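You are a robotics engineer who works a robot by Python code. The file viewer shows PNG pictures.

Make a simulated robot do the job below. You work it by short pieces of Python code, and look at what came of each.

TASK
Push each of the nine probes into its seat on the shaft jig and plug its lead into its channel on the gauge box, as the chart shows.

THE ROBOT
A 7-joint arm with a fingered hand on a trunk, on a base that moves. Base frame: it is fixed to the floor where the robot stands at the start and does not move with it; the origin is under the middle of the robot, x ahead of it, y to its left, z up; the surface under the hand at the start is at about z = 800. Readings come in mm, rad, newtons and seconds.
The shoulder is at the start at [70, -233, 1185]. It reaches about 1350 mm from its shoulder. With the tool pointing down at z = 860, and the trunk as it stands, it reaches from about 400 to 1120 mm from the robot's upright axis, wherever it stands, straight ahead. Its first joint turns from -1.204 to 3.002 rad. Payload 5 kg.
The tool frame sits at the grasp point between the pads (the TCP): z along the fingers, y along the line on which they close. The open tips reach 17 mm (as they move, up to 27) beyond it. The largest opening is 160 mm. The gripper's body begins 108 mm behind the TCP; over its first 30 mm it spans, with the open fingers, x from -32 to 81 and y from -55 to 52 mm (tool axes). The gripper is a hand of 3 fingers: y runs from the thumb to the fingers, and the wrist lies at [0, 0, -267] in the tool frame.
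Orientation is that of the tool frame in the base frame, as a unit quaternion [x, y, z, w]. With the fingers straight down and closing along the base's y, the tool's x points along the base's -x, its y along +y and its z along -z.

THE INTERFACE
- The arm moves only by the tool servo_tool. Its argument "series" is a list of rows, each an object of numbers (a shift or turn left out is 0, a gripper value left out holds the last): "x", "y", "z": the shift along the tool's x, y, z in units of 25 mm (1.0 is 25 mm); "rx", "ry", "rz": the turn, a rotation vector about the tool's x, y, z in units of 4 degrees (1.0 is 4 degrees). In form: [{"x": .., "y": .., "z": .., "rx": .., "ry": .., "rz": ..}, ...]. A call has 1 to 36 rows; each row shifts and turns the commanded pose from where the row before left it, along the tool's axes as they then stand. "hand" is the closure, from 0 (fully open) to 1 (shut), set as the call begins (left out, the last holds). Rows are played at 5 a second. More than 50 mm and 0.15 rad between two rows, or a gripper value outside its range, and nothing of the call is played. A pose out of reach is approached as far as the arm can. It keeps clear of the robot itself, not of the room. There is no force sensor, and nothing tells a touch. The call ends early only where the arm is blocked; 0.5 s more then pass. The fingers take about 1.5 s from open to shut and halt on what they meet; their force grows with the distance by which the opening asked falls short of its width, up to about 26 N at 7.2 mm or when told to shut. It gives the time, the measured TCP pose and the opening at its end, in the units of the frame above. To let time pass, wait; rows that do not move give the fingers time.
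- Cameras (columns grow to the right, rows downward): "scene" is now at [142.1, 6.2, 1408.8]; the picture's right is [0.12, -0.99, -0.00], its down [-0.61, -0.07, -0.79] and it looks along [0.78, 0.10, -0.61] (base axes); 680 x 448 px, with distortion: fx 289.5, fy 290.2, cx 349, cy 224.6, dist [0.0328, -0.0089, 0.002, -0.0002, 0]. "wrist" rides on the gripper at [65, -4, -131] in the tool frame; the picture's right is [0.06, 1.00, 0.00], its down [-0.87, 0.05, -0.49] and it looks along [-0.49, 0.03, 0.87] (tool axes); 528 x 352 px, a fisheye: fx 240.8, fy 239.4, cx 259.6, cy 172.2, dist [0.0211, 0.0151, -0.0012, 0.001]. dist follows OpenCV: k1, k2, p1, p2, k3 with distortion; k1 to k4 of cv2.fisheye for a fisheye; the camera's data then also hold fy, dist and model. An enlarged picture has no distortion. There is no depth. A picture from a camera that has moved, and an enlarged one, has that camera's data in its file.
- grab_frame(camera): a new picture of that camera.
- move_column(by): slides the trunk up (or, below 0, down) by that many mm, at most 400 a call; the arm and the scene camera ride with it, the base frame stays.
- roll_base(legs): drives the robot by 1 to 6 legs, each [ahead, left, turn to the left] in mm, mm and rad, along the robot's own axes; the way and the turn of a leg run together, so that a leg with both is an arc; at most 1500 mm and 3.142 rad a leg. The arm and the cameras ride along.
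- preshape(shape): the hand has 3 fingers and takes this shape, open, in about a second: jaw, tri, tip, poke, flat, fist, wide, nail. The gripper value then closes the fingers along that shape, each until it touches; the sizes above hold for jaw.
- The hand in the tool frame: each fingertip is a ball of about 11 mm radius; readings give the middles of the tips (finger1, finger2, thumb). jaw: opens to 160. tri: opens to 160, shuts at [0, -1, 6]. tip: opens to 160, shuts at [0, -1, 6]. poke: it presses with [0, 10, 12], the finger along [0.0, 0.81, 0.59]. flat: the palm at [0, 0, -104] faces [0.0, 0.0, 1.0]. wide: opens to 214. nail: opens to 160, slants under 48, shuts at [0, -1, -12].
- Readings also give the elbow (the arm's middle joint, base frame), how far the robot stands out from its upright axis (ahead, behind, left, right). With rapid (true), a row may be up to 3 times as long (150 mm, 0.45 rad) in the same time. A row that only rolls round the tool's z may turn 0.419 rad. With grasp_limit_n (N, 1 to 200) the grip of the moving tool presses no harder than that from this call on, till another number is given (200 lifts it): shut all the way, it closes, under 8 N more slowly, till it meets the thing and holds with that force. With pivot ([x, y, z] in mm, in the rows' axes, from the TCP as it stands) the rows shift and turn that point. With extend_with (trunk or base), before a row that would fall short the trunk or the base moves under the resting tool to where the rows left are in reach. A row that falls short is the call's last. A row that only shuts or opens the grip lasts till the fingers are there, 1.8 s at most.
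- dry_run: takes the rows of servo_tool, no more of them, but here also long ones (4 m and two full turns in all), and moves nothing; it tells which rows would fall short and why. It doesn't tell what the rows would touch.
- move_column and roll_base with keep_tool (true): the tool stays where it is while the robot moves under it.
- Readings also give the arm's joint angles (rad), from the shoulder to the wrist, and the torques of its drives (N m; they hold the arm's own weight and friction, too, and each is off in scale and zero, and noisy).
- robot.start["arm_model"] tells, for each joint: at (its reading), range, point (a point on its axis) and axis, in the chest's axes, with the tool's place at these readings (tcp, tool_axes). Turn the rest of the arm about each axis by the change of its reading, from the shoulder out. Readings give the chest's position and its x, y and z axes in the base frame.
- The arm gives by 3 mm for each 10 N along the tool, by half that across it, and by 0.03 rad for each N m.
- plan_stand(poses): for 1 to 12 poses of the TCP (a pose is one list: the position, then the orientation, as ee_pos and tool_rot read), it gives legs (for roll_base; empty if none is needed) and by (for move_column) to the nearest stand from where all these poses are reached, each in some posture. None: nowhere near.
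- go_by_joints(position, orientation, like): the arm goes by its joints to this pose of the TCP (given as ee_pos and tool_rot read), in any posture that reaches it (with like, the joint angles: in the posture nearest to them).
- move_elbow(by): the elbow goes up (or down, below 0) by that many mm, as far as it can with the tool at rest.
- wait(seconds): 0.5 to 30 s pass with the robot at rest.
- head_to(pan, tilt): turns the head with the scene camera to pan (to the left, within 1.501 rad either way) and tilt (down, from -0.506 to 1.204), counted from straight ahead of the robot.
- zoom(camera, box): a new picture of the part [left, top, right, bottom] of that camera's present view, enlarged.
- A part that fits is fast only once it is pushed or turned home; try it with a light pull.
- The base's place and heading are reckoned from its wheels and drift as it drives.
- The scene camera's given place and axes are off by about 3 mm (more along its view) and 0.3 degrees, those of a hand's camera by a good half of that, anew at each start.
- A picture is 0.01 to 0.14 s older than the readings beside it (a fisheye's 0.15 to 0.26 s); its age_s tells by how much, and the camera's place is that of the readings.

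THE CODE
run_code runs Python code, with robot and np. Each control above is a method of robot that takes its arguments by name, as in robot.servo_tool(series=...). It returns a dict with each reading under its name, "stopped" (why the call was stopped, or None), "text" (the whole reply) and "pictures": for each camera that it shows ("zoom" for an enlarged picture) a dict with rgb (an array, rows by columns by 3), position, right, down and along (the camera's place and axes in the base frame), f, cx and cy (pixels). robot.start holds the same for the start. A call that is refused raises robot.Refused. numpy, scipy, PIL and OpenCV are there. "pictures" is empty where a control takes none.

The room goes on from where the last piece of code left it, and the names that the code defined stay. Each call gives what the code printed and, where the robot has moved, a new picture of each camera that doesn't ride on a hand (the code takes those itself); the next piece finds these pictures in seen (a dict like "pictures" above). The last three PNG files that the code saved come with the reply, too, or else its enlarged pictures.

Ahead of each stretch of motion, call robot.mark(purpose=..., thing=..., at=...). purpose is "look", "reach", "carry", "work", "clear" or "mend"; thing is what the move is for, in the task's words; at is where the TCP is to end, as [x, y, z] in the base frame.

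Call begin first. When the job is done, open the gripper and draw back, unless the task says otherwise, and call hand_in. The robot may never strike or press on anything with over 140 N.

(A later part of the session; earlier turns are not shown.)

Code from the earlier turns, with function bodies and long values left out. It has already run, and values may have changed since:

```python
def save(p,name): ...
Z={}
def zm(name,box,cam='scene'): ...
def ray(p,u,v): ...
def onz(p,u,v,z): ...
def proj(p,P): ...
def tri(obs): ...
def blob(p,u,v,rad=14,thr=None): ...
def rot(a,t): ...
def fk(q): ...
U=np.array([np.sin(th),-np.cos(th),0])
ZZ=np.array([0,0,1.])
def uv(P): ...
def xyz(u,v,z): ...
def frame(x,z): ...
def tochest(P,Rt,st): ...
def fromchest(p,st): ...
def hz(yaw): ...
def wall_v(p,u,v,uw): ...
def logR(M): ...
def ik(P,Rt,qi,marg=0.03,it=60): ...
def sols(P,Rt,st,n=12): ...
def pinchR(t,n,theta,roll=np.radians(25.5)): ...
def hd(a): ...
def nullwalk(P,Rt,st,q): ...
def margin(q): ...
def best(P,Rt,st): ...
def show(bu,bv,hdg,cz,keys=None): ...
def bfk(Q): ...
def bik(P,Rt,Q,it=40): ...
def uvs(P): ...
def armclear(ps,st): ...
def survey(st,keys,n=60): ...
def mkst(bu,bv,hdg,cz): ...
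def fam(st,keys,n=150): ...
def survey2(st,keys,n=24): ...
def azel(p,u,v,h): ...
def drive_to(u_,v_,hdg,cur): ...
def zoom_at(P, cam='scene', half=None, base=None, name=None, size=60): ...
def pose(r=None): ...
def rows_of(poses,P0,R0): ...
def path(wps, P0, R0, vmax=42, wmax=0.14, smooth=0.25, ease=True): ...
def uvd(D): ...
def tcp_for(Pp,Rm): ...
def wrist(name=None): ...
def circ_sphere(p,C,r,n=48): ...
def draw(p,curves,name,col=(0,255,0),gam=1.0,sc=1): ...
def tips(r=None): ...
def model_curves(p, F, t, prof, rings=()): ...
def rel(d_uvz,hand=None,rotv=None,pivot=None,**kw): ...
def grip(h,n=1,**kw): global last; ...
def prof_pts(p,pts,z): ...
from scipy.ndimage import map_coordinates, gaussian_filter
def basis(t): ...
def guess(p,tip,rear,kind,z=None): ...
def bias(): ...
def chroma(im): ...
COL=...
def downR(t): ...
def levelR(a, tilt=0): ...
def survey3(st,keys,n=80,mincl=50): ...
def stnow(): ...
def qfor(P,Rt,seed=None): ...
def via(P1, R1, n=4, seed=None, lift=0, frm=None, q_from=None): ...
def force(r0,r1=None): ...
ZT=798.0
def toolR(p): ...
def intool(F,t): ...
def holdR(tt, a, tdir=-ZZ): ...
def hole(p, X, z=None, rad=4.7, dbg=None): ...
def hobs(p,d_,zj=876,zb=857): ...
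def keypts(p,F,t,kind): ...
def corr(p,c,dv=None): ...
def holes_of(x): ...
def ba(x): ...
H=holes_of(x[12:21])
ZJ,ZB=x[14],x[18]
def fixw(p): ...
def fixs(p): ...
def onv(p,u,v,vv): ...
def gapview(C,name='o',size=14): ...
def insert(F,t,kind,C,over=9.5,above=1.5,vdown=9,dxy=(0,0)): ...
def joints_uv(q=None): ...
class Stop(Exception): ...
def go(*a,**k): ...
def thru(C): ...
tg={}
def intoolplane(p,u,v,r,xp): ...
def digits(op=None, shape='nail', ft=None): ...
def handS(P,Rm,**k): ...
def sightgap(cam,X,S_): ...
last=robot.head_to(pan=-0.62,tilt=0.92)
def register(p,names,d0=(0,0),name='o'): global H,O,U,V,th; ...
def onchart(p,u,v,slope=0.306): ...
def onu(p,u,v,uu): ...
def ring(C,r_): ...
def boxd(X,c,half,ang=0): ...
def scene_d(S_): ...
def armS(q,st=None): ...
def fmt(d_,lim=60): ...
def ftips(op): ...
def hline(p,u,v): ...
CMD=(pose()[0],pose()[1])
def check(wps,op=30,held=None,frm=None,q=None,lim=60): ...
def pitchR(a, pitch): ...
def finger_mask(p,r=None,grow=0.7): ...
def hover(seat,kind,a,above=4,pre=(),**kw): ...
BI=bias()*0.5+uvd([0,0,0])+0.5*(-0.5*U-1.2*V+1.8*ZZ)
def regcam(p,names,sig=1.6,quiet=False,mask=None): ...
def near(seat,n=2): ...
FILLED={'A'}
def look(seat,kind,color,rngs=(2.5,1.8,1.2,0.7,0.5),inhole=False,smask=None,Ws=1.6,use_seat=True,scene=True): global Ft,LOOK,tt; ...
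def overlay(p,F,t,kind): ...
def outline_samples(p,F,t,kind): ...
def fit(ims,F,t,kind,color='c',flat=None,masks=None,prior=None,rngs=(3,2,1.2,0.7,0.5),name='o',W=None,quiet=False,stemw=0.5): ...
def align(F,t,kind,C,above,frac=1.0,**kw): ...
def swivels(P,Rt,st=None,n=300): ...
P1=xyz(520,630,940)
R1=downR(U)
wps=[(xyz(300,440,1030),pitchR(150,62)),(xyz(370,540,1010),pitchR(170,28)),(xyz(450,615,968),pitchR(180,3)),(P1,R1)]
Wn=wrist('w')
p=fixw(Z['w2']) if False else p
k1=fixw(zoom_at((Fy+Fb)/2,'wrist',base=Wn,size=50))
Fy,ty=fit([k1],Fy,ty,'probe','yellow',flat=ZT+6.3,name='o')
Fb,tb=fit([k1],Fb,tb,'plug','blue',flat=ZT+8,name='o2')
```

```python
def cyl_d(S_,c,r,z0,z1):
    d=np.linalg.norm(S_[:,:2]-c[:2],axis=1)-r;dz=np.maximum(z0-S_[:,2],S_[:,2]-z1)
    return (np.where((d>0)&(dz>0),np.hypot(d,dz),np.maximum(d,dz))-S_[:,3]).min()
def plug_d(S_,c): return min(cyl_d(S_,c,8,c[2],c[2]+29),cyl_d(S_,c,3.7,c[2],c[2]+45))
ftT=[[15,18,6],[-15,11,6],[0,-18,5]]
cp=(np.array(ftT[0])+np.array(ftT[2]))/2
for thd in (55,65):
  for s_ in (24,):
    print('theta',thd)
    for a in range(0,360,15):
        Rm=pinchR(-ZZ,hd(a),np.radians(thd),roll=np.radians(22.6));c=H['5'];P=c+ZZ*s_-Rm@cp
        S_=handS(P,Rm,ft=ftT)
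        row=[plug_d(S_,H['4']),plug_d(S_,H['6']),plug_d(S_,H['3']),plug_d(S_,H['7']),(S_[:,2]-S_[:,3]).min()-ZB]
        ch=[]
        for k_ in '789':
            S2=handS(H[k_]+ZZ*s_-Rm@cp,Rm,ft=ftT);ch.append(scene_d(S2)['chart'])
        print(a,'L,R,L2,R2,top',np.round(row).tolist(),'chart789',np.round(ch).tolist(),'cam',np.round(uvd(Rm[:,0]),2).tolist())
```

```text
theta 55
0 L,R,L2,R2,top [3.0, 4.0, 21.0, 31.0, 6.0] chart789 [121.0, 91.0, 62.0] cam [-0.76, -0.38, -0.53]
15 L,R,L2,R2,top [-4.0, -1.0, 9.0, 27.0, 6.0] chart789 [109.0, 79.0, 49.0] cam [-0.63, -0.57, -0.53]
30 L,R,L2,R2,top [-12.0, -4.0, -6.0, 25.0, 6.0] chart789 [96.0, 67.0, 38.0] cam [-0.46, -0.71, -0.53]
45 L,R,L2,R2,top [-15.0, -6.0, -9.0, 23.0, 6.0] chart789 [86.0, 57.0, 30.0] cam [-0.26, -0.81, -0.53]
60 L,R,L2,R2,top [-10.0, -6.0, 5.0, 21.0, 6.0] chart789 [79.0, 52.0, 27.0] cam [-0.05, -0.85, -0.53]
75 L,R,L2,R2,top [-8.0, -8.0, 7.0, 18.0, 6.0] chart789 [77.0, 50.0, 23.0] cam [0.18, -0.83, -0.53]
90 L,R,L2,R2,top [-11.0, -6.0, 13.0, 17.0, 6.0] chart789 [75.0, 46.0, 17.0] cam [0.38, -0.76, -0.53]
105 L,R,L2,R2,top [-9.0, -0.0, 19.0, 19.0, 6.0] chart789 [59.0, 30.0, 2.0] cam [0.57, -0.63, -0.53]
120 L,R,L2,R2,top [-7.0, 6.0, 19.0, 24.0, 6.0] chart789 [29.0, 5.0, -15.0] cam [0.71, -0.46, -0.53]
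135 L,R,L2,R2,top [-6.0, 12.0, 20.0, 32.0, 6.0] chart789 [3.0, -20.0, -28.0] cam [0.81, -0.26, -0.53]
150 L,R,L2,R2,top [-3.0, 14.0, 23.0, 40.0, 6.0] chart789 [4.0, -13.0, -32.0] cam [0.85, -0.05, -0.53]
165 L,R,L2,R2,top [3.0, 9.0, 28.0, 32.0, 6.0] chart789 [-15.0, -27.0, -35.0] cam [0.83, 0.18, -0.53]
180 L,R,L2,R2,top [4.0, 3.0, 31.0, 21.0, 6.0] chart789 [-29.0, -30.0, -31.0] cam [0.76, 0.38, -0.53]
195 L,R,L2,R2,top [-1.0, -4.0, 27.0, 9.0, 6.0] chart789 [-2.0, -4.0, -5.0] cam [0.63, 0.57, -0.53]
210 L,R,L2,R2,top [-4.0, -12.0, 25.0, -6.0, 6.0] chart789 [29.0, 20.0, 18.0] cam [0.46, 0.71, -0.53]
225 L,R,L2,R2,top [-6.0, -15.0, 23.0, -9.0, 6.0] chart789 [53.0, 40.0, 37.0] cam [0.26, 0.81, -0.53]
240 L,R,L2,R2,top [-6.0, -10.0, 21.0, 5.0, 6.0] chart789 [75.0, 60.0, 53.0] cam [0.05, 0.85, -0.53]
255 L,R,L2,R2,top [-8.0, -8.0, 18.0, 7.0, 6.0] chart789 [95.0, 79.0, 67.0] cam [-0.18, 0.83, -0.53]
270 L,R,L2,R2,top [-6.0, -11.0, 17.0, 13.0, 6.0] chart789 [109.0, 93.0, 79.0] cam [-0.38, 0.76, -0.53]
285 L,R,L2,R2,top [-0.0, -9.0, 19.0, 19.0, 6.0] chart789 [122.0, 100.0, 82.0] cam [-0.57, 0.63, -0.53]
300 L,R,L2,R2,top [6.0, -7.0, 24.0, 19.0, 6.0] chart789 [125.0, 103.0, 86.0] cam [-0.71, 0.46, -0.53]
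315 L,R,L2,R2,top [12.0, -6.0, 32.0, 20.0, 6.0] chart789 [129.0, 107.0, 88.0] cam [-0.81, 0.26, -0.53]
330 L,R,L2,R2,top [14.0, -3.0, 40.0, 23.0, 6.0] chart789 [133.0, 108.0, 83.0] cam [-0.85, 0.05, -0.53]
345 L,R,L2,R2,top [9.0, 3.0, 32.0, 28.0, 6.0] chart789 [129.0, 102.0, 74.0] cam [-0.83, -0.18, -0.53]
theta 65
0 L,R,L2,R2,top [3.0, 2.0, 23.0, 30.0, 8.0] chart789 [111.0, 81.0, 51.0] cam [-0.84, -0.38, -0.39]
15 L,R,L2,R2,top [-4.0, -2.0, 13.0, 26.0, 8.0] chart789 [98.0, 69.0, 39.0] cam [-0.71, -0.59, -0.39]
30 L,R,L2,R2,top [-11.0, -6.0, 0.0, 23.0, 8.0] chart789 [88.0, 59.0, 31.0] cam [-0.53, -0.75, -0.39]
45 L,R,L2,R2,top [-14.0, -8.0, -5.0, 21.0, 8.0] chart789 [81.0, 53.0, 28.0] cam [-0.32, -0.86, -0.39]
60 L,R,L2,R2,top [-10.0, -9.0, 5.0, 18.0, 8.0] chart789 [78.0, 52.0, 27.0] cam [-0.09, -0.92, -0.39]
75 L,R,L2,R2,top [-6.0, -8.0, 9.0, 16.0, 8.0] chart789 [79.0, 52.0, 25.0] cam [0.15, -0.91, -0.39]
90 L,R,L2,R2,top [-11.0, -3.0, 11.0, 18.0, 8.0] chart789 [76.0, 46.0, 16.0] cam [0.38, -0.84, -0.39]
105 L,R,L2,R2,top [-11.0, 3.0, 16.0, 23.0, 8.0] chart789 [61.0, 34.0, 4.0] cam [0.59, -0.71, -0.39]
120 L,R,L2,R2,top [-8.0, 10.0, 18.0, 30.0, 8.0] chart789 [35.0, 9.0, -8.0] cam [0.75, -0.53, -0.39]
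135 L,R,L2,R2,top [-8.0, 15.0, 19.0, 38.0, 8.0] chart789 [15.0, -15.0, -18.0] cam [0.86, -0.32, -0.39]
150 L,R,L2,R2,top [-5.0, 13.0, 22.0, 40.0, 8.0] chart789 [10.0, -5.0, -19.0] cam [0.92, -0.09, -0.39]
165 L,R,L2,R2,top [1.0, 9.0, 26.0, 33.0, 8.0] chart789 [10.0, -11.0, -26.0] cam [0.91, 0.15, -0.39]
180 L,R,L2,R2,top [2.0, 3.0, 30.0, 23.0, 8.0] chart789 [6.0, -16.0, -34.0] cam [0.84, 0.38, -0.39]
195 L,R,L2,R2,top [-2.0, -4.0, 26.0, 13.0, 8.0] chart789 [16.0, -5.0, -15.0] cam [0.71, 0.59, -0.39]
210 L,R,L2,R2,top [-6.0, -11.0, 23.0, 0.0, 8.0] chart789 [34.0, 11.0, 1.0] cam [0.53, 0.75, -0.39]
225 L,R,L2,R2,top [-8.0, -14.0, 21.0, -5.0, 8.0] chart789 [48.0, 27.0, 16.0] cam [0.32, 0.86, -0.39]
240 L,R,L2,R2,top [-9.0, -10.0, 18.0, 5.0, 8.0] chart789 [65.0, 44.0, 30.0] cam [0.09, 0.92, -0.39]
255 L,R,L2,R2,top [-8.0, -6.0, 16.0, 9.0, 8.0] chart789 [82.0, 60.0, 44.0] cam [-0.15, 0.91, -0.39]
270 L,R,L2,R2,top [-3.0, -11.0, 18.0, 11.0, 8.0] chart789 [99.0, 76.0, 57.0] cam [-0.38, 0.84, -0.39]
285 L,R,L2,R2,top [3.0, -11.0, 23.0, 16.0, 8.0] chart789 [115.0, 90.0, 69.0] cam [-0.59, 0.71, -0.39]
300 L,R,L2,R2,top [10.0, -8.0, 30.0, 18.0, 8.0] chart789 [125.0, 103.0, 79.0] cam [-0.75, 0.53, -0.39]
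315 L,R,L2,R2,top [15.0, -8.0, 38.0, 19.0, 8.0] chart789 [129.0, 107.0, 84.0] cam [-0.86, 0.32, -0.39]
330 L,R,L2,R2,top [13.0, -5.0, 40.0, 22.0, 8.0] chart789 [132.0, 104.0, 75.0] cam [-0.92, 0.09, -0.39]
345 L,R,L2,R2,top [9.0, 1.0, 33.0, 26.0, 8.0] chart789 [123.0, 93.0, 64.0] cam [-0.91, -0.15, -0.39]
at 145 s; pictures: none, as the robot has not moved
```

```python
ftT=[[15,11,6],[-15,18,6],[0,-18,5]]
cp=(np.array(ftT[1])+np.array(ftT[2]))/2
for thd in (58,):
  for s_ in (25,):
    print('theta',thd)
    for a in range(0,360,15):
        Rm=pinchR(-ZZ,hd(a),np.radians(thd),roll=np.radians(22.6));c=H['5'];P=c+ZZ*s_-Rm@cp
        S_=handS(P,Rm,ft=ftT)
        row=[plug_d(S_,H['4']),plug_d(S_,H['6']),plug_d(S_,H['3']),plug_d(S_,H['7']),(S_[:,2]-S_[:,3]).min()-ZB]
        ch=[]
        for k_ in '789':
            S2=handS(H[k_]+ZZ*s_-Rm@cp,Rm,ft=ftT);ch.append(scene_d(S2)['chart'])
        print(a,'L,R,L2,R2,top',np.round(row).tolist(),'chart789',np.round(ch).tolist(),'tips',[np.round(uvd(P+Rm@np.array(f)-c)).tolist() for f in ftT])
print({k:(uv(v[0]).round().tolist(),np.round(uvd(v[1][:,2]),2).tolist()) for k,v in tg.items()})
```

```text
theta 58
0 L,R,L2,R2,top [-12.0, 16.0, 6.0, 43.0, 1.0] chart789 [129.0, 99.0, 70.0] tips [[-21.0, 2.0, 11.0], [0.0, 19.0, 25.0], [-0.0, -19.0, 25.0]]
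15 L,R,L2,R2,top [-16.0, 11.0, -4.0, 38.0, 1.0] chart789 [115.0, 85.0, 55.0] tips [[-21.0, -4.0, 11.0], [-5.0, 19.0, 25.0], [5.0, -19.0, 25.0]]
30 L,R,L2,R2,top [-10.0, 6.0, -11.0, 33.0, 1.0] chart789 [100.0, 70.0, 40.0] tips [[-19.0, -9.0, 11.0], [-10.0, 17.0, 25.0], [10.0, -17.0, 25.0]]
45 L,R,L2,R2,top [-4.0, 1.0, 0.0, 28.0, 1.0] chart789 [87.0, 57.0, 28.0] tips [[-16.0, -14.0, 11.0], [-14.0, 14.0, 25.0], [14.0, -14.0, 25.0]]
60 L,R,L2,R2,top [-11.0, -4.0, -1.0, 23.0, 1.0] chart789 [77.0, 48.0, 23.0] tips [[-12.0, -17.0, 11.0], [-17.0, 10.0, 25.0], [17.0, -10.0, 25.0]]
75 L,R,L2,R2,top [-10.0, -9.0, 8.0, 16.0, 1.0] chart789 [71.0, 44.0, 17.0] tips [[-7.0, -20.0, 11.0], [-19.0, 5.0, 25.0], [19.0, -5.0, 25.0]]
90 L,R,L2,R2,top [-9.0, -12.0, 17.0, 9.0, 1.0] chart789 [68.0, 39.0, 10.0] tips [[-2.0, -21.0, 11.0], [-19.0, 0.0, 25.0], [19.0, -0.0, 25.0]]
105 L,R,L2,R2,top [-5.0, -12.0, 23.0, 8.0, 1.0] chart789 [53.0, 24.0, -3.0] tips [[4.0, -21.0, 11.0], [-19.0, -5.0, 25.0], [19.0, 5.0, 25.0]]
120 L,R,L2,R2,top [-1.0, -5.0, 27.0, 12.0, 1.0] chart789 [22.0, 5.0, -22.0] tips [[9.0, -19.0, 11.0], [-17.0, -10.0, 25.0], [17.0, 10.0, 25.0]]
135 L,R,L2,R2,top [4.0, 1.0, 31.0, 20.0, 1.0] chart789 [-6.0, -19.0, -33.0] tips [[14.0, -16.0, 11.0], [-14.0, -14.0, 25.0], [14.0, 14.0, 25.0]]
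150 L,R,L2,R2,top [9.0, -1.0, 36.0, 25.0, 1.0] chart789 [1.0, -18.0, -32.0] tips [[17.0, -12.0, 11.0], [-10.0, -17.0, 25.0], [10.0, 17.0, 25.0]]
165 L,R,L2,R2,top [14.0, -6.0, 41.0, 16.0, 1.0] chart789 [-20.0, -32.0, -36.0] tips [[20.0, -7.0, 11.0], [-5.0, -19.0, 25.0], [5.0, 19.0, 25.0]]
180 L,R,L2,R2,top [16.0, -12.0, 43.0, 6.0, 1.0] chart789 [-26.0, -27.0, -28.0] tips [[21.0, -2.0, 11.0], [-0.0, -19.0, 25.0], [0.0, 19.0, 25.0]]
195 L,R,L2,R2,top [11.0, -16.0, 38.0, -4.0, 1.0] chart789 [3.0, 2.0, 0.0] tips [[21.0, 4.0, 11.0], [5.0, -19.0, 25.0], [-5.0, 19.0, 25.0]]
210 L,R,L2,R2,top [6.0, -10.0, 33.0, -11.0, 1.0] chart789 [35.0, 27.0, 25.0] tips [[19.0, 9.0, 11.0], [10.0, -17.0, 25.0], [-10.0, 17.0, 25.0]]
225 L,R,L2,R2,top [1.0, -4.0, 28.0, 0.0, 1.0] chart789 [60.0, 48.0, 44.0] tips [[16.0, 14.0, 11.0], [14.0, -14.0, 25.0], [-14.0, 14.0, 25.0]]
240 L,R,L2,R2,top [-4.0, -11.0, 23.0, -1.0, 1.0] chart789 [82.0, 68.0, 60.0] tips [[12.0, 17.0, 11.0], [17.0, -10.0, 25.0], [-17.0, 10.0, 25.0]]
255 L,R,L2,R2,top [-9.0, -10.0, 16.0, 8.0, 1.0] chart789 [104.0, 87.0, 75.0] tips [[7.0, 20.0, 11.0], [19.0, -5.0, 25.0], [-19.0, 5.0, 25.0]]
270 L,R,L2,R2,top [-12.0, -9.0, 9.0, 17.0, 1.0] chart789 [120.0, 104.0, 88.0] tips [[2.0, 21.0, 11.0], [19.0, -0.0, 25.0], [-19.0, 0.0, 25.0]]
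285 L,R,L2,R2,top [-12.0, -5.0, 8.0, 23.0, 1.0] chart789 [135.0, 114.0, 97.0] tips [[-4.0, 21.0, 11.0], [19.0, 5.0, 25.0], [-19.0, -5.0, 25.0]]
300 L,R,L2,R2,top [-5.0, -1.0, 12.0, 27.0, 1.0] chart789 [140.0, 119.0, 102.0] tips [[-9.0, 19.0, 11.0], [17.0, 10.0, 25.0], [-17.0, -10.0, 25.0]]
315 L,R,L2,R2,top [1.0, 4.0, 20.0, 31.0, 1.0] chart789 [144.0, 123.0, 101.0] tips [[-14.0, 16.0, 11.0], [14.0, 14.0, 25.0], [-14.0, -14.0, 25.0]]
330 L,R,L2,R2,top [-1.0, 9.0, 25.0, 36.0, 1.0] chart789 [146.0, 120.0, 94.0] tips [[-17.0, 12.0, 11.0], [10.0, 17.0, 25.0], [-10.0, -17.0, 25.0]]
345 L,R,L2,R2,top [-6.0, 14.0, 16.0, 41.0, 1.0] chart789 [140.0, 112.0, 83.0] tips [[-20.0, 7.0, 11.0], [5.0, 19.0, 25.0], [-5.0, -19.0, 25.0]]
{'B120': ([228.0, 410.0, 906.0], [-0.5, 0.87, 0.05]), 'B135': ([228.0, 410.0, 906.0], [-0.7, 0.71, 0.05]), 'J120': ([440.0, 408.0, 906.0], [-0.5, 0.87, 0.05]), 'J135': ([440.0, 408.0, 906.0], [-0.7, 0.71, 0.05]), 'white': ([254.0, 208.0, 801.0], [0.0, 0.0, -1.0]), 'green': ([168.0, 34.0, 801.0], [0.0, 0.0, -1.0]), 'purple': ([149.0, 307.0, 801.0], [0.0, 0.0, -1.0]), 'pink': ([678.0, 72.0, 801.0], [0.0, 0.0, -1.0]), 'orange': ([839.0, 332.0, 801.0], [0.0, 0.0, -1.0]), 'yel': ([680.0, 622.0, 801.0], [0.0, 0.0, -1.0]), 'blue': ([200.0, 659.0, 801.0], [0.0, 0.0, -1.0]), 'blue2': ([285.0, 670.0, 801.0], [0.0, 0.0, -1.0])}
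at 145 s; pictures: none, as the robot has not moved
```

```python
Wn0=Wn;k0=k1;p0=p
tg_=hd(27);Pg=Fb-tb*41-tg_*12;Pg[2]=845
print(uv(Pg))
wps=[(xyz(600,625,905),downR(hd(18))),(Pg,downR(tg_))]
check(wps,op=23,lim=120)
robot.mark(purpose='reach',thing='blue plug',at=[float(Pg[0]),float(Pg[1]),804.0])
go(wps,hold=1)
print(uv(last['elbow']))
Wn=wrist('w');p=fixw(zoom_at(Pg-ZZ*38,'wrist',base=Wn,size=75));draw(p,[],'w2',gam=0.6,sc=1.6)
```

```text
[628.8 626.6 845. ]
rows 6 hand {'table': 47, 'wall': 33, 'box': 94, 'chart': 29} arm {'wall': 62, 'chart': 48} joint margin 0.32 q end [1.43, 0.94, -2.24, 1.03, -0.83, 0.3, 1.6] elbow [ 648.  280. 1463.]
t 146.9 rows 7 tcp [630.1 625.8 845.5] err [ 1.3 -0.9  0.5] rot err deg [ 0.1 -0.1 -0.1] open 22.7 q [1.417, 0.97, -2.152, 1.049, -0.895, 0.246, 1.557] chest z 1530.9
[ 657.5  267.1 1458.9]
at 147 s; pictures: scene, w.png, w2.png
```

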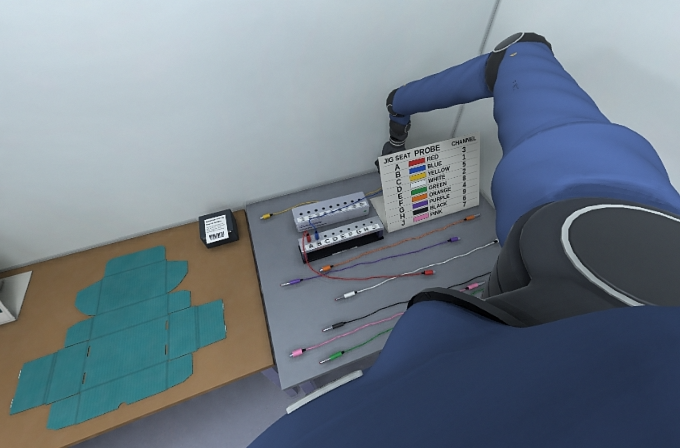

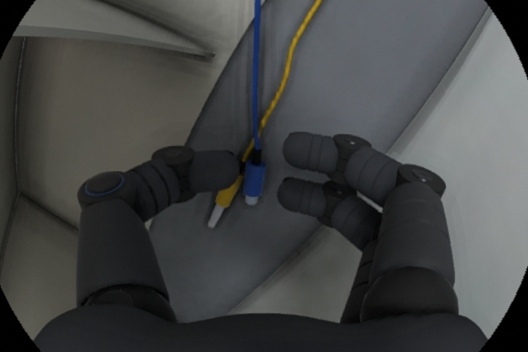

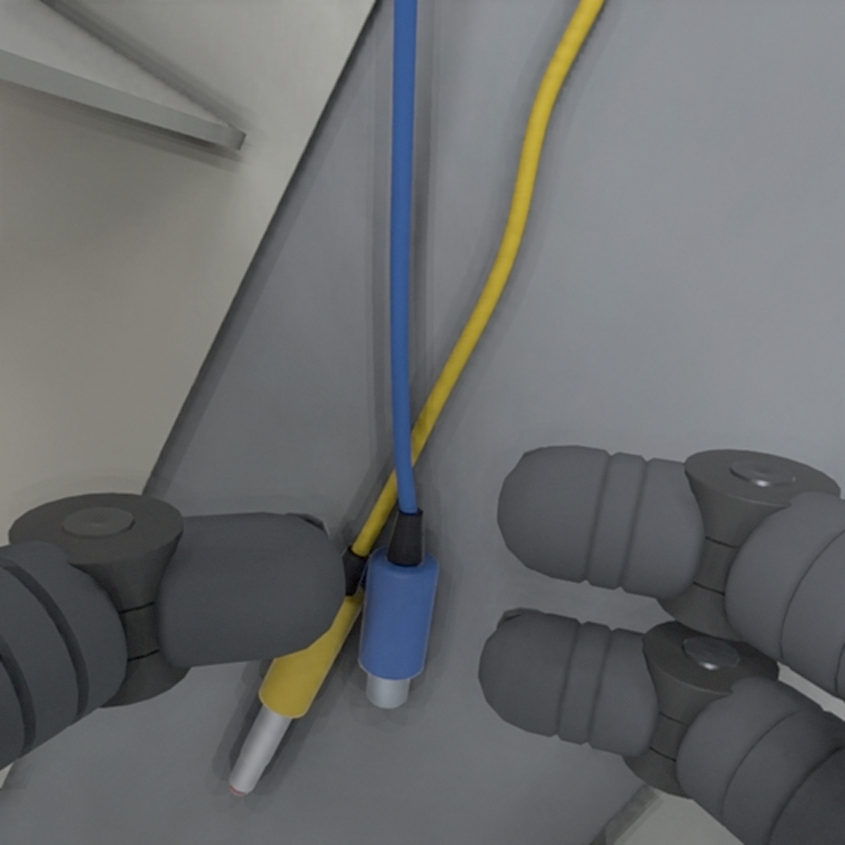

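```python
print('gusset foot',uv(onz(p,240/1.6,145/1.6,ZT+3)))
k2=fixw(zoom_at(Fb-tb*20,'wrist',base=Wn,size=42))
Fb2,tb2=fit([k0,k2],Fb,tb,'plug','blue',name='o',stemw=0.5)
def trace(p,color,rows):
    rgb=p['rgb'].astype(float);ch=chroma(gaussian_filter(rgb,(0.7,0.7,0)));bg=chroma(np.array([[[110,116,124]]]))[0,0];c=chroma(np.array(COL[color],float)[None,None])[0,0]-bg
    m=((ch-bg)@c)/(c@c);out=[]
    for y in rows:
        w=np.clip(m[y]-0.45,0,1)
        if w.sum()>0.3:
            j=w.argmax();lo,hi=max(0,j-14),j+15;out.append(((w[lo:hi]*np.arange(len(w))[lo:hi]).sum()/w[lo:hi].sum(),y))
    return np.array(out)
A_=trace(p0,'blue',list(range(0,145,4))+list(range(218,258,3)));B_=trace(p,'blue',range(0,315,4))
for a_ in A_[::3]:
    zs=np.arange(799,860,0.25);X=np.array([onz(p0,*a_,z) for z in zs]);px=proj(p,X)
    ok=(px[:,1]>0)&(px[:,1]<315)
    if not ok.any(): continue
    e=np.abs(px[:,0]-np.interp(px[:,1],B_[:,1],B_[:,0]));e[~ok]=99;j=e.argmin();print(uv(X[j]),round(e[j],1))
Y_=trace(p,'yellow',range(200,345,20));print([uv(onz(p,*y_,ZT+2.5)).round(1).tolist() for y_ in Y_])
```

```text
gusset foot [594.7 569.2 801. ]
fit F [678.  648.8 804.5] t [0.911, 0.412, 0.008] yaw 24.3 n [127, 138] ball [0, 0] rms 0.12
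[562.7 583.3 816. ] 8.4
[567.1 588.2 819.2] 0.0
[618.2 616.5 805. ] 0.1
[624.  620.1 804.5] 0.1
[629.4 623.5 804.8] 0.1
[635.6 627.8 804. ] 0.1
[[599.0, 623.5, 800.5], [606.2, 624.0, 800.5], [613.6, 624.5, 800.5], [621.2, 625.1, 800.5], [628.6, 626.7, 800.5], [637.9, 625.4, 800.5], [645.9, 627.1, 800.5], [655.0, 627.6, 800.5]]
at 147 s; pictures: o.png
```

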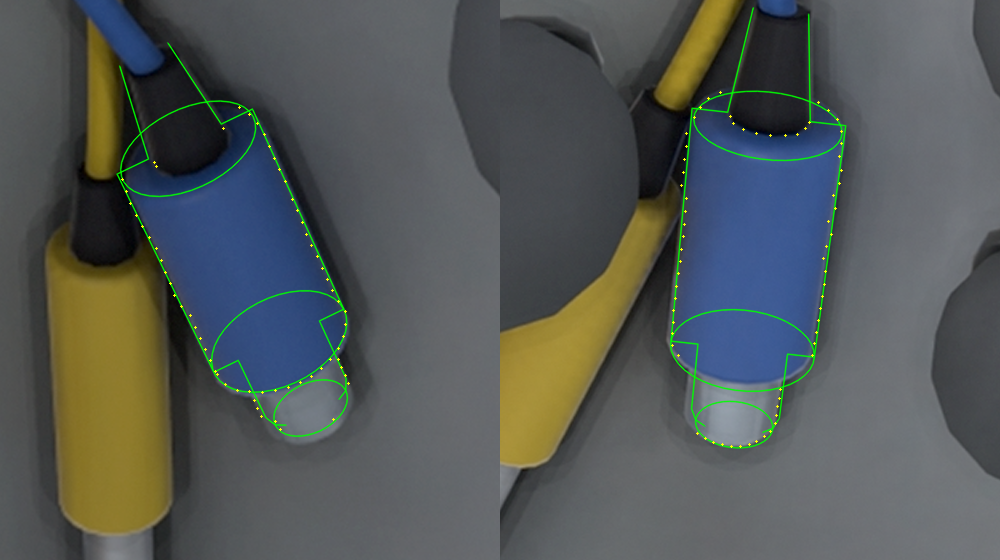

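```python
b=bias();print(uvd(b))
Pg=xyz(630.5,624.7,803.8)-b;Rg=downR(hd(31))
r0=last
go([(Pg+ZZ*14,Rg),(Pg,Rg)],vmax=14,hold=1);print(force(r0))
k=fixw(zoom_at(Pg,'wrist',size=45));draw(k,[],'w2',gam=0.6,sc=1.3)
```

```text
[ 1.3 -0.9  0.5]
t 149.0 rows 6 tcp [630.7 625.6 806.3] err [1.5 0.  3. ] rot err deg [ 0.2  0.1 -0. ] open 22.7 q [1.347, 0.932, -2.149, 0.983, -0.84, 0.267, 1.491] chest z 1530.9
[-0.4  0.5 -1.2]
at 149 s; pictures: scene, w2.png
```

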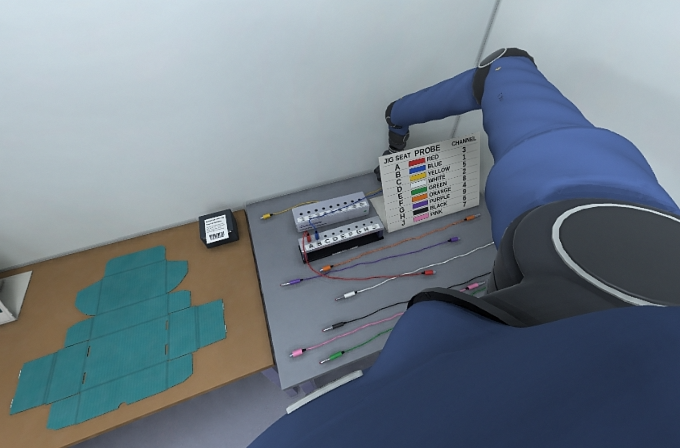

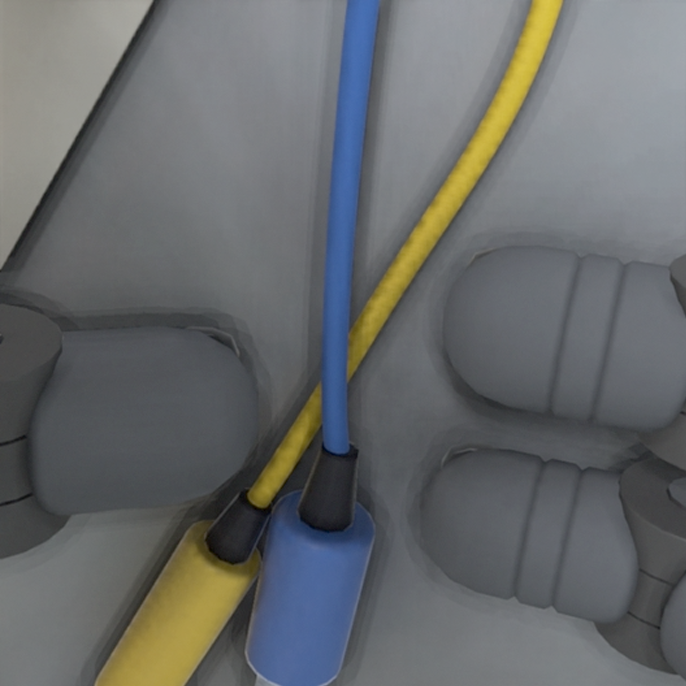

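```python
rel([0,-0.5,-3.3],vmax=4,hold=1);print(force(r0))
grip(1.0,n=5,grasp_limit_n=5)
k=fixw(zoom_at(Pg,'wrist',size=45));draw(k,[],'w2',gam=0.6,sc=1.3)
robot.mark(purpose='carry',thing='blue plug to channel 1',at=[float(x) for x in H['1']+ZZ*70])
rel([-3,-2,22],vmax=8,hold=1)
k=fixw(zoom_at(pose()[0],'wrist',size=55));draw(k,[],'w3',gam=0.6,sc=1.3)
```

```text
t 149.9 rows 4 tcp [629.9 624.  802.3] err [ 0.7 -1.1  2.3] rot err deg [ 0.2  0.1 -0.2] open 22.7 q [1.368, 0.929, -2.192, 0.99, -0.817, 0.283, 1.513] chest z 1527.5
[-0.2  0.3  0. ]
t 151.9 open 0.1 [[15.6, 6.0, -10.9], [-14.9, 10.0, -11.0], [-0.2, -9.7, -12.1]] tcp [629.9 624.2 802.4] tq [43.71, 5.99, 11.15, -3.87, -0.17, 0.12, 0.45] None
t 153.3 rows 6 tcp [627.4 621.7 822.8] err [ 1.2 -1.4  0.8] rot err deg [ 0.2  0.1 -0.2] open 0.1 q [1.375, 0.963, -2.121, 1.031, -0.881, 0.236, 1.484] chest z 1527.2
at 154 s; pictures: scene, w2.png, w3.png
```

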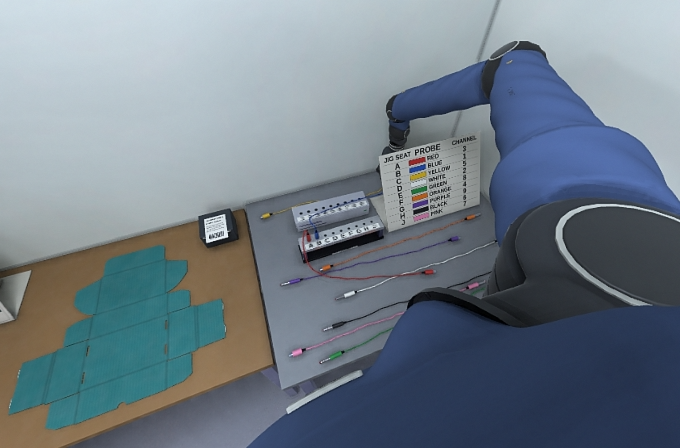

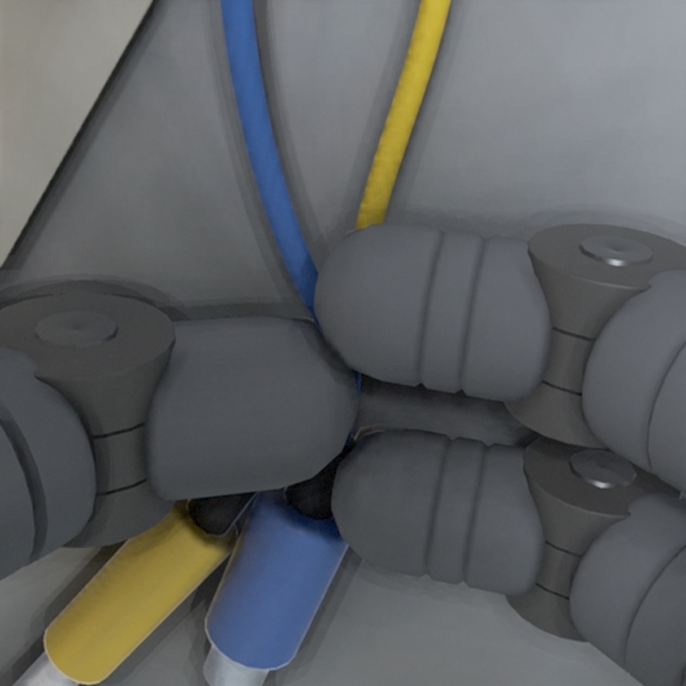

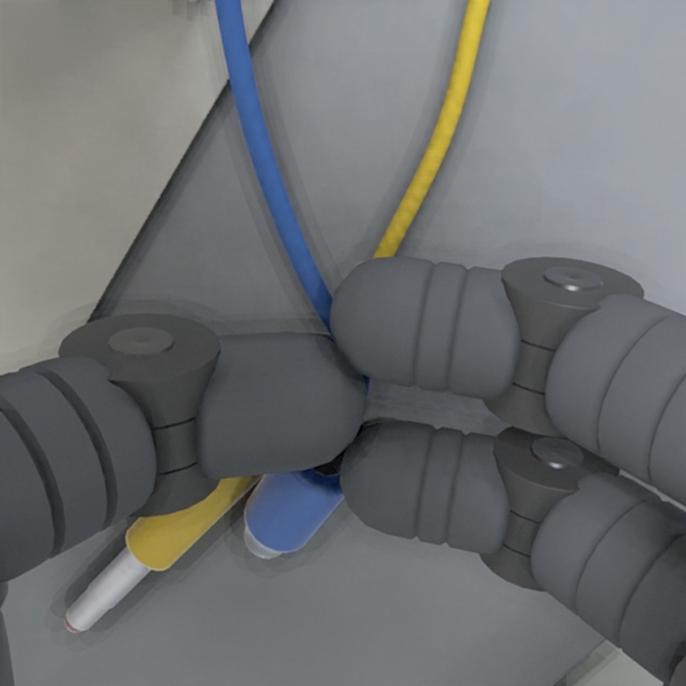

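```python
Wn=wrist();k=fixw(zoom_at(pose()[0]+hd(31)*30-ZZ*10,'wrist',base=Wn,size=50));draw(k,[],'w3',gam=0.6,sc=1.3)
kk=fixw(zoom_at(pose()[0],'wrist',base=Wn,size=55))
print(uv(onz(kk,72/1.3,626/1.3,ZT+6.3)),uv(onz(kk,385/1.3,258/1.3,ZT+2)),uv(onz(kk,480/1.3,2/1.3,ZT+2)))
tipY=onz(kk,72/1.3,626/1.3,ZT+6.3);tY=hd(-3)
Fy,ty=fit([k],tipY-tY*33,tY,'probe','yellow',flat=ZT+6.3,masks=[finger_mask(k)],name='o',rngs=(5,3,2,1.2,0.7))
print(last['fingertips'])
```

```text
[736.7 613.1 804.3] [614. 623. 800.] [567.5 609.8 800. ]
fit F [702.4 617.5 804.3] t [0.991, -0.132, -0.0] yaw -7.6 n [119] ball [0] rms 0.11
[[15.6, 6.0, -10.9], [-14.8, 8.5, -12.2], [-0.8, -9.9, -12.8]]
at 154 s; pictures: w3.png, o.png
```

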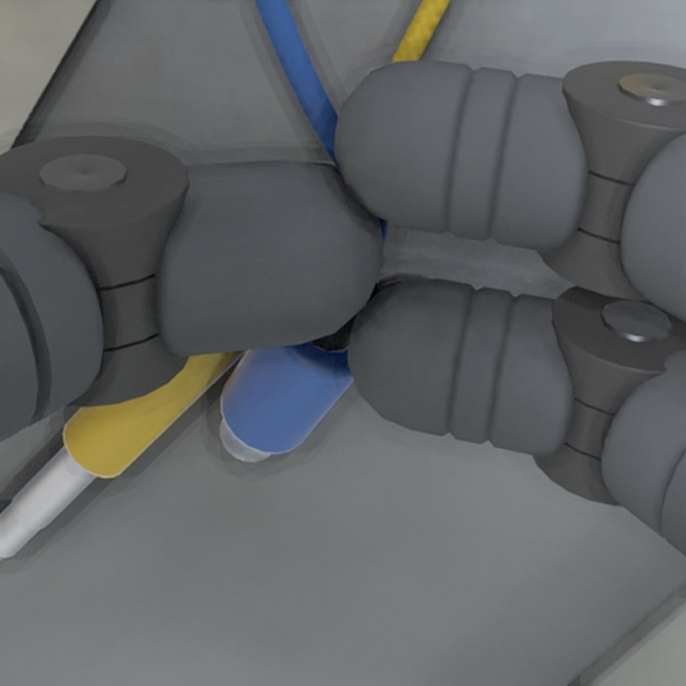

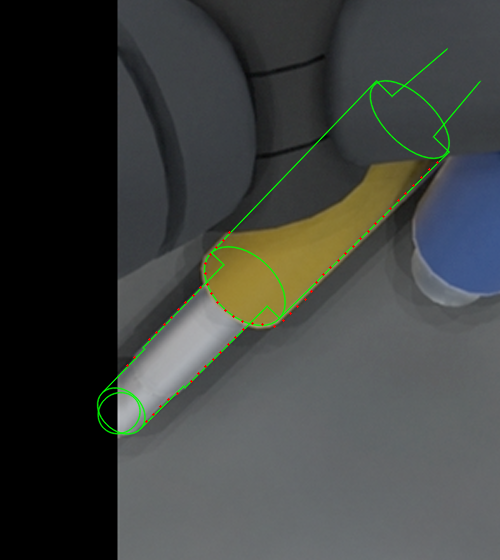

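```python
wps=[(xyz(615,622,880),downR(hd(24))),(xyz(540,628,935),downR(hd(2))),(xyz(440,628,960),downR(hd(-22))),(xyz(350,615,965),pitchR(145,8))]
check(wps,op=2,lim=120)
go(wps,vmax=30,hold=1)
Wn=wrist('w');k=fixw(zoom_at(pose()[0]-ZZ*15,'wrist',base=Wn,size=70,name='w2'))
p=fixs(zoom_at(xyz(300,540,900),'scene',size=300,name='s'));print(last['fingertips'])
```

```text
rows 11 hand {'table': 38, 'wall': 38, 'box': 94, 'chart': 28} arm {'wall': 63, 'chart': 40} joint margin 0.05 q end [1.42, 0.95, -1.79, 1.46, -1.09, -0.02, 2.95] elbow [ 649.  281. 1469.]
t 156.7 rows 14 tcp [350.6 616.3 964.8] err [ 0.6  1.3 -0.2] rot err deg [-0.1 -0.1 -0.1] open 0.1 q [1.421, 0.96, -1.784, 1.48, -1.091, -0.044, 2.958] chest z 1533.5
[[15.6, 6.0, -10.9], [-14.8, 8.2, -11.9], [0.3, -8.8, -13.2]]
at 157 s; pictures: scene, w.png, w2.png, s.png
```

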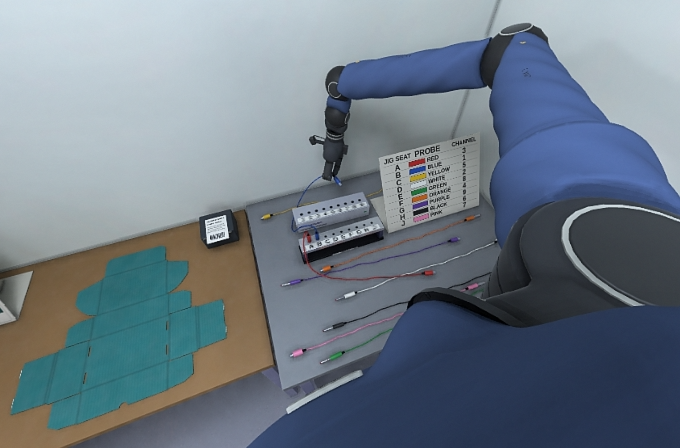

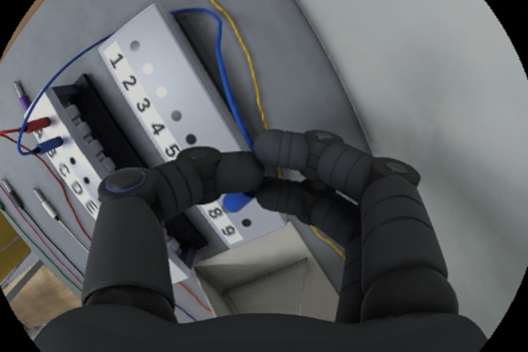

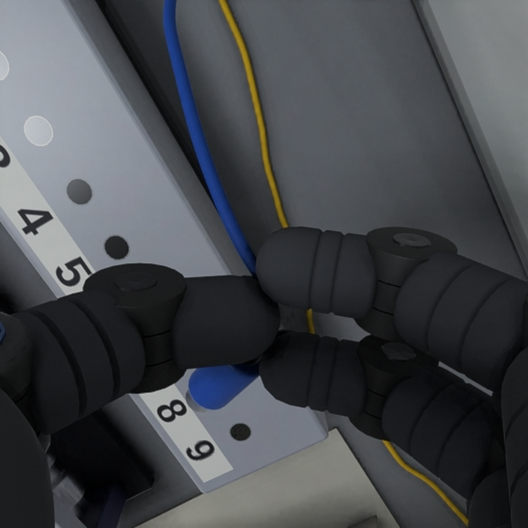

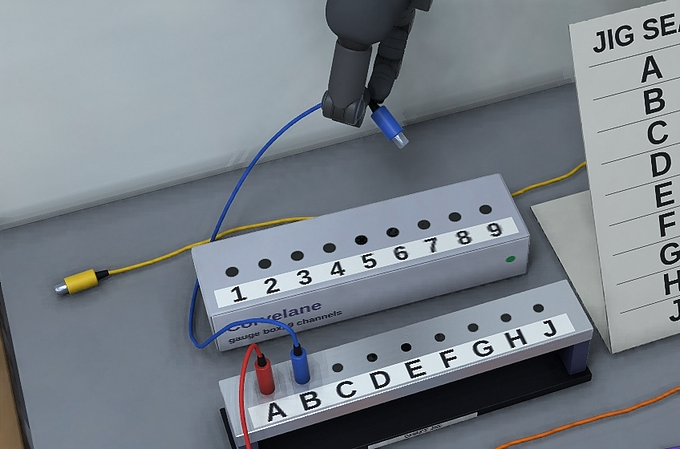

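```python
P,Rm=pose()
sB=fixs(zoom_at(P+hd(-35)*30-ZZ*20,'scene',size=60));kB=fixw(zoom_at(P+hd(-35)*30-ZZ*20,'wrist',base=Wn,size=46))
A_=tri([p,k],[(385,122),(222,380)]) if False else None
draw(sB,[],'s',gam=0.8,sc=1);draw(kB,[],'w2',gam=0.6,sc=1)
```

```text
at 157 s; pictures: s.png, w2.png
```

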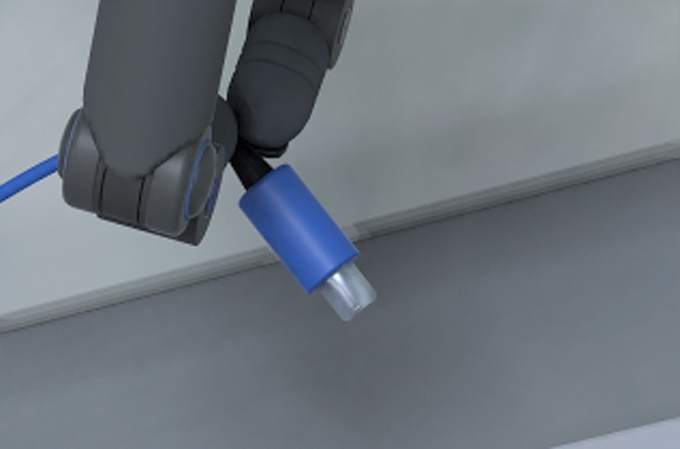

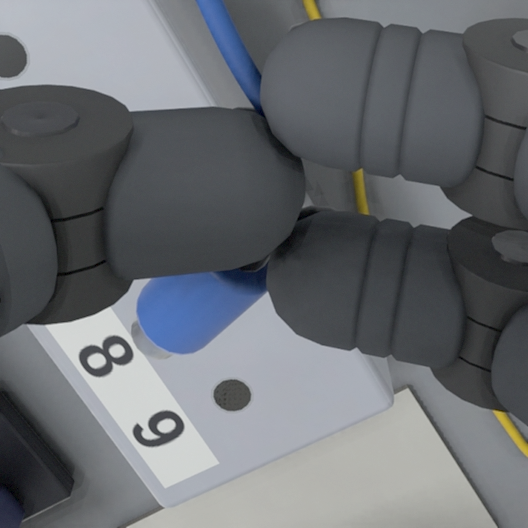

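```python
X1,e1=tri([(sB,333,268),(kB,172,318)]);X2,e2=tri([(sB,265,188),(kB,248,240)]);print(uv(X1),e1,uv(X2),e2,np.linalg.norm(X1-X2))
t_=(X1-X2)/np.linalg.norm(X1-X2)
F,t=fit([kB,sB],X1,t_,'plug','blue',masks=[finger_mask(kB),None],rngs=(4,3,2,1.2,0.7));Ft,tt=intool(F,t)
```

```text
[374.  579.9 950.8] [0.28, 0.28] [364.8 602.6 959.8] [0.16, 0.16] 26.057502117192804
fit F [374.7 579.8 948. ] t [0.36, -0.834, -0.419] yaw -66.7 n [84, 128] ball [0, 0] rms 0.21
in tool: F [-42.7 -16.   10.9] t [-0.824, -0.476, 0.306] roll -30.0 tilt 17.8 dist [('10.3', 's 65.2'), ('12.7', 's 41.5'), ('18.5', 's 46.2')]
at 157 s; pictures: o.png
```

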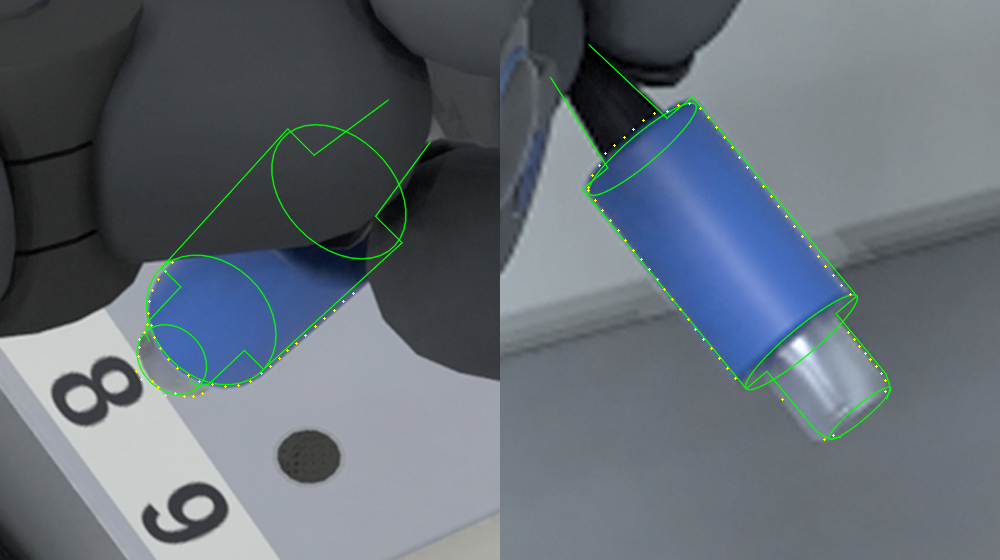

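```python
_scene_d0=globals().get('_scene_d0',scene_d)
def scene_d(S_):
    out=_scene_d0(S_)
    pr=[min(cyl_d(S_,H[c_],6.3,ZJ,ZJ+36),cyl_d(S_,H[c_],3.3,ZJ,ZJ+50)) for c_ in FILLED if c_.isalpha()]
    pl=[plug_d(S_,H[c_]) for c_ in FILLED if c_.isdigit()]
    if pr: out['probes']=min(pr)
    if pl: out['plugs']=min(pl)
    return out
print(BI)
tt0=np.array([-0.845,-0.488,0.22]);tt0/=np.linalg.norm(tt0)
for a in (115,125,135,150):
    Ri=holdR(tt0,a);P1=H['1']-Ri@Ft
    S_=handS(P1,Ri,ft=last['fingertips']);q,e=qfor(P1,Ri,seed=[0.74,1.168,-2.018,1.962,1.147,0.023,2.304])
    print(a,uv(P1),fmt(scene_d(S_),80),fmt(scene_d(armS(q)),100),np.round(q,2).tolist(),e)
```

```text
[-0.7 -0.3  0.8]
115 [199.4 554.  903.5] {'table': 73, 'box': 20, 'jig': 13, 'probes': -21} {'jig': 53, 'probes': 76} [0.83, 0.92, -1.92, 1.69, 0.95, -0.47, 2.15] 0.019125602228554302
125 [200.1 552.9 903.5] {'table': 73, 'box': 21, 'jig': 13, 'probes': 0} {'jig': 43, 'probes': 92} [0.88, 0.96, -1.96, 1.66, 0.84, -0.27, 2.21] 0.002310189304099847
135 [201.1 552.  903.5] {'table': 73, 'box': 21, 'jig': 15, 'probes': 23} {'jig': 37} [0.93, 0.99, -1.99, 1.61, 0.76, -0.07, 2.26] 0.0068778629936030655
150 [202.8 551.  903.5] {'table': 73, 'box': 21, 'jig': 24, 'chart': 49, 'probes': 42} {'box': 84, 'jig': 37, 'chart': 46} [0.99, 0.99, -2.04, 1.5, 0.67, 0.26, 2.3] 0.012028410899044422
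at 157 s; pictures: none, as the robot has not moved
```

```python
Ri=holdR(tt0,140);P1=H['1']+ZZ*(11+16)-Ri@Ft-BI
w_,qb=via(P1+ZZ*25,Ri,n=3,seed=[0.93,0.99,-1.99,1.61,0.76,-0.07,2.26],lift=8)
wps=w_+[(P1,Ri)]
check(wps,op=2,lim=100)
go(wps,hold=2,wmax=0.13)
Wn=wrist('w');k=fixw(zoom_at(H['1']+ZZ*25,'wrist',base=Wn,size=60,name='w2'))
p=fixs(zoom_at(xyz(200,540,900),'scene',size=200,name='s'));print(last['fingertips'])
```

```text
rows 12 hand {'table': 98, 'wall': 63, 'box': 45, 'jig': 39, 'chart': 85, 'probes': 34} arm {'wall': 106, 'jig': 63, 'chart': 85} joint margin 0.07 q end [0.8, 1.06, -1.74, 1.64, 0.57, 0.07, 2.19] elbow [ 716.  163. 1319.]
t 160.6 rows 15 tcp [202.4 552.7 929.4] err [ 0.9  0.4 -0.3] rot err deg [-0.  -0.1 -0.2] open 0.1 q [0.822, 1.065, -1.747, 1.658, 0.572, 0.054, 2.185] chest z 1533.4
[[15.6, 6.0, -10.9], [-14.8, 8.2, -11.9], [-0.6, -9.5, -12.2]]
at 161 s; pictures: scene, w.png, w2.png, s.png
```

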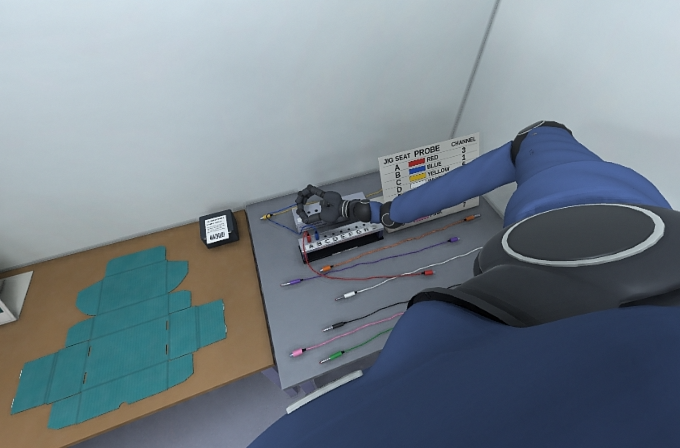

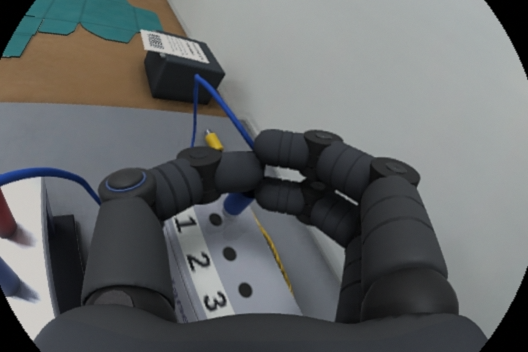

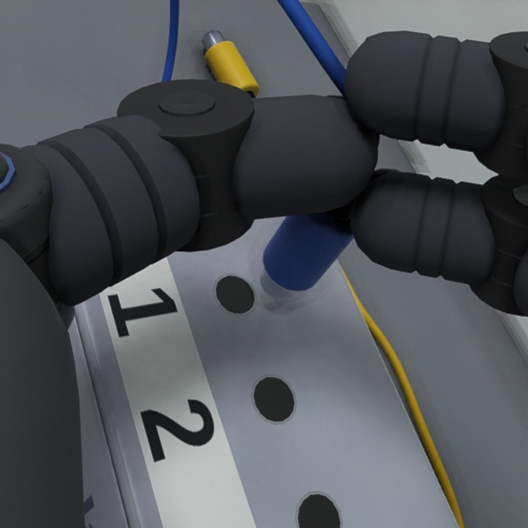

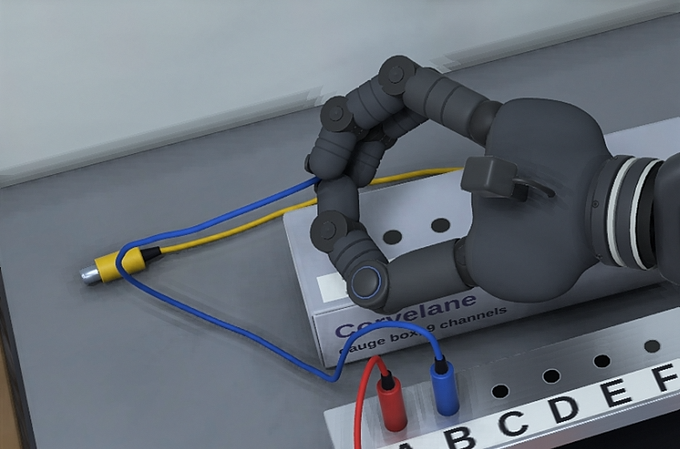

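```python
HG=Ft-41*tt;print(HG)
def look1(seat,color,init=None,rngs=(3,2,1.2,0.7,0.5),hw=1.0,names=None,inhole=False):
    global Ft,tt,LOOK
    P,Rm=pose();Wn=wrist();F=P+Rm@Ft;t=Rm@tt
    wide=fixw(zoom_at(H[seat]+U*25+ZZ*5,'wrist',base=Wn,size=70));wide=regcam(wide,names or [c_ for c_ in near(seat) if c_ not in FILLED],mask=finger_mask(wide,grow=4));sh=wide.get('shift',np.zeros(3))
    kB=fixw(zoom_at(F-t*4,'wrist',base=Wn,size=40));mw=finger_mask(kB);kB['position']=kB['position']+sh
    hg=P+sh+Rm@HG
    if init is not None:
        o,d=ray(*init);o=o+sh;b_=(o-hg)@d;c_=(o-hg)@(o-hg)-41**2;dd=np.sqrt(max(0,b_*b_-c_));cand=[o+d*(-b_+s_*dd) for s_ in (-1,1)]
        print([uvd(c-hg) for c in cand]);F=min(cand,key=lambda c:c[2]) if False else min(cand,key=lambda c:np.linalg.norm(c-F));t=(F-hg)/np.linalg.norm(F-hg)
    else: F=F+sh
    F,t=fit([kB],F,t,'plug',color,masks=[mw],rngs=rngs,prior=lambda F2,t2:hw*(F2-41*t2-hg));Ft,tt=intool(F-sh,t)
    print('tip-hole',uvd(F+t*11-H[seat]),'lean',np.degrees(uvd(t)[:2]),'hinge off',uvd(F-41*t-hg));LOOK=([kB],[mw],sh)
    return F,t,H[seat]
F,t,C=look1('1','blue',init=(fixw(Z['w2']) if False else k,290,268),hw=0.5)
```

```text
[-8.9  3.6 -1.6]
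  reg ['1', '2', '3'] shift [-1.1  1.8 -1.5] max res 0.4
[array([ 22.1, -34.5,   2.3]), array([  3.6,   0.8, -40.8])]
fit F [210.6 560.9 881.2] t [0.053, 0.062, -0.997] yaw 49.4 n [91] ball [0] rms 0.07
in tool: F [-45.5 -13.8   7.4] t [-0.882, -0.417, 0.219] roll -25.3 tilt 12.6 dist [('9.1', 's 66.2'), ('12.7', 's 40.5'), ('18.2', 's 45.7')]
tip-hole [ 5.3  3.7 13. ] lean [3.  3.5] hinge off [ 0.  -0.  -0.5]
at 161 s; pictures: o.png
```

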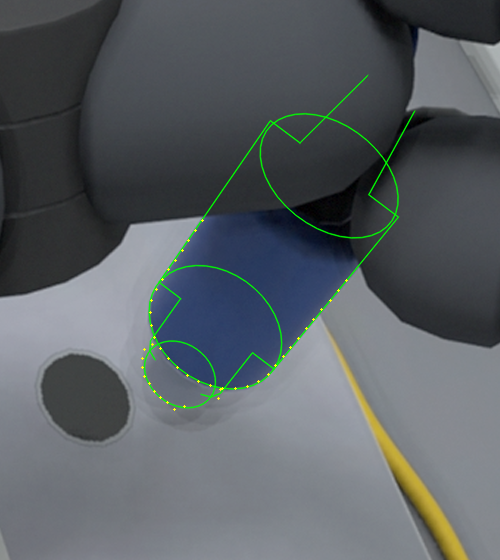

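```python
align(F,t,'plug',C,3.5,hold=2,grasp_limit_n=24,vmax=8)
print(last['fingertips'])
F,t,C=look1('1','blue',hw=0.5)
```

```text
shift [-5.3 -3.7 -9.5] turn 4.7
t 162.1 rows 5 tcp [199.5 554.  921. ] err [0.2 1.8 0.1] rot err deg [ 0.  -0.1 -0.2] open 0.1 q [0.805, 1.052, -1.731, 1.63, 0.565, 0.086, 2.264] chest z 1533.4
[[15.2, 4.8, -10.8], [-15.2, 7.1, -12.6], [-0.2, -8.3, -12.6]]
  reg ['1', '2', '3'] shift [-0.9  1.9 -0.8] max res 0.3
fit F [203.5 553.  872.8] t [-0.066, -0.145, -0.987] yaw -114.5 n [100] ball [0] rms 0.11
in tool: F [-43.3 -19.6   4.8] t [-0.813, -0.555, 0.176] roll -34.3 tilt 10.1 dist [('13.6', 's 63.9'), ('12.1', 's 40.7'), ('17.9', 's 44.4')]
tip-hole [-3.1 -6.5  4.7] lean [-3.8 -8.3] hinge off [ 0.8 -0.5 -1. ]
at 162 s; pictures: scene, o.png
```

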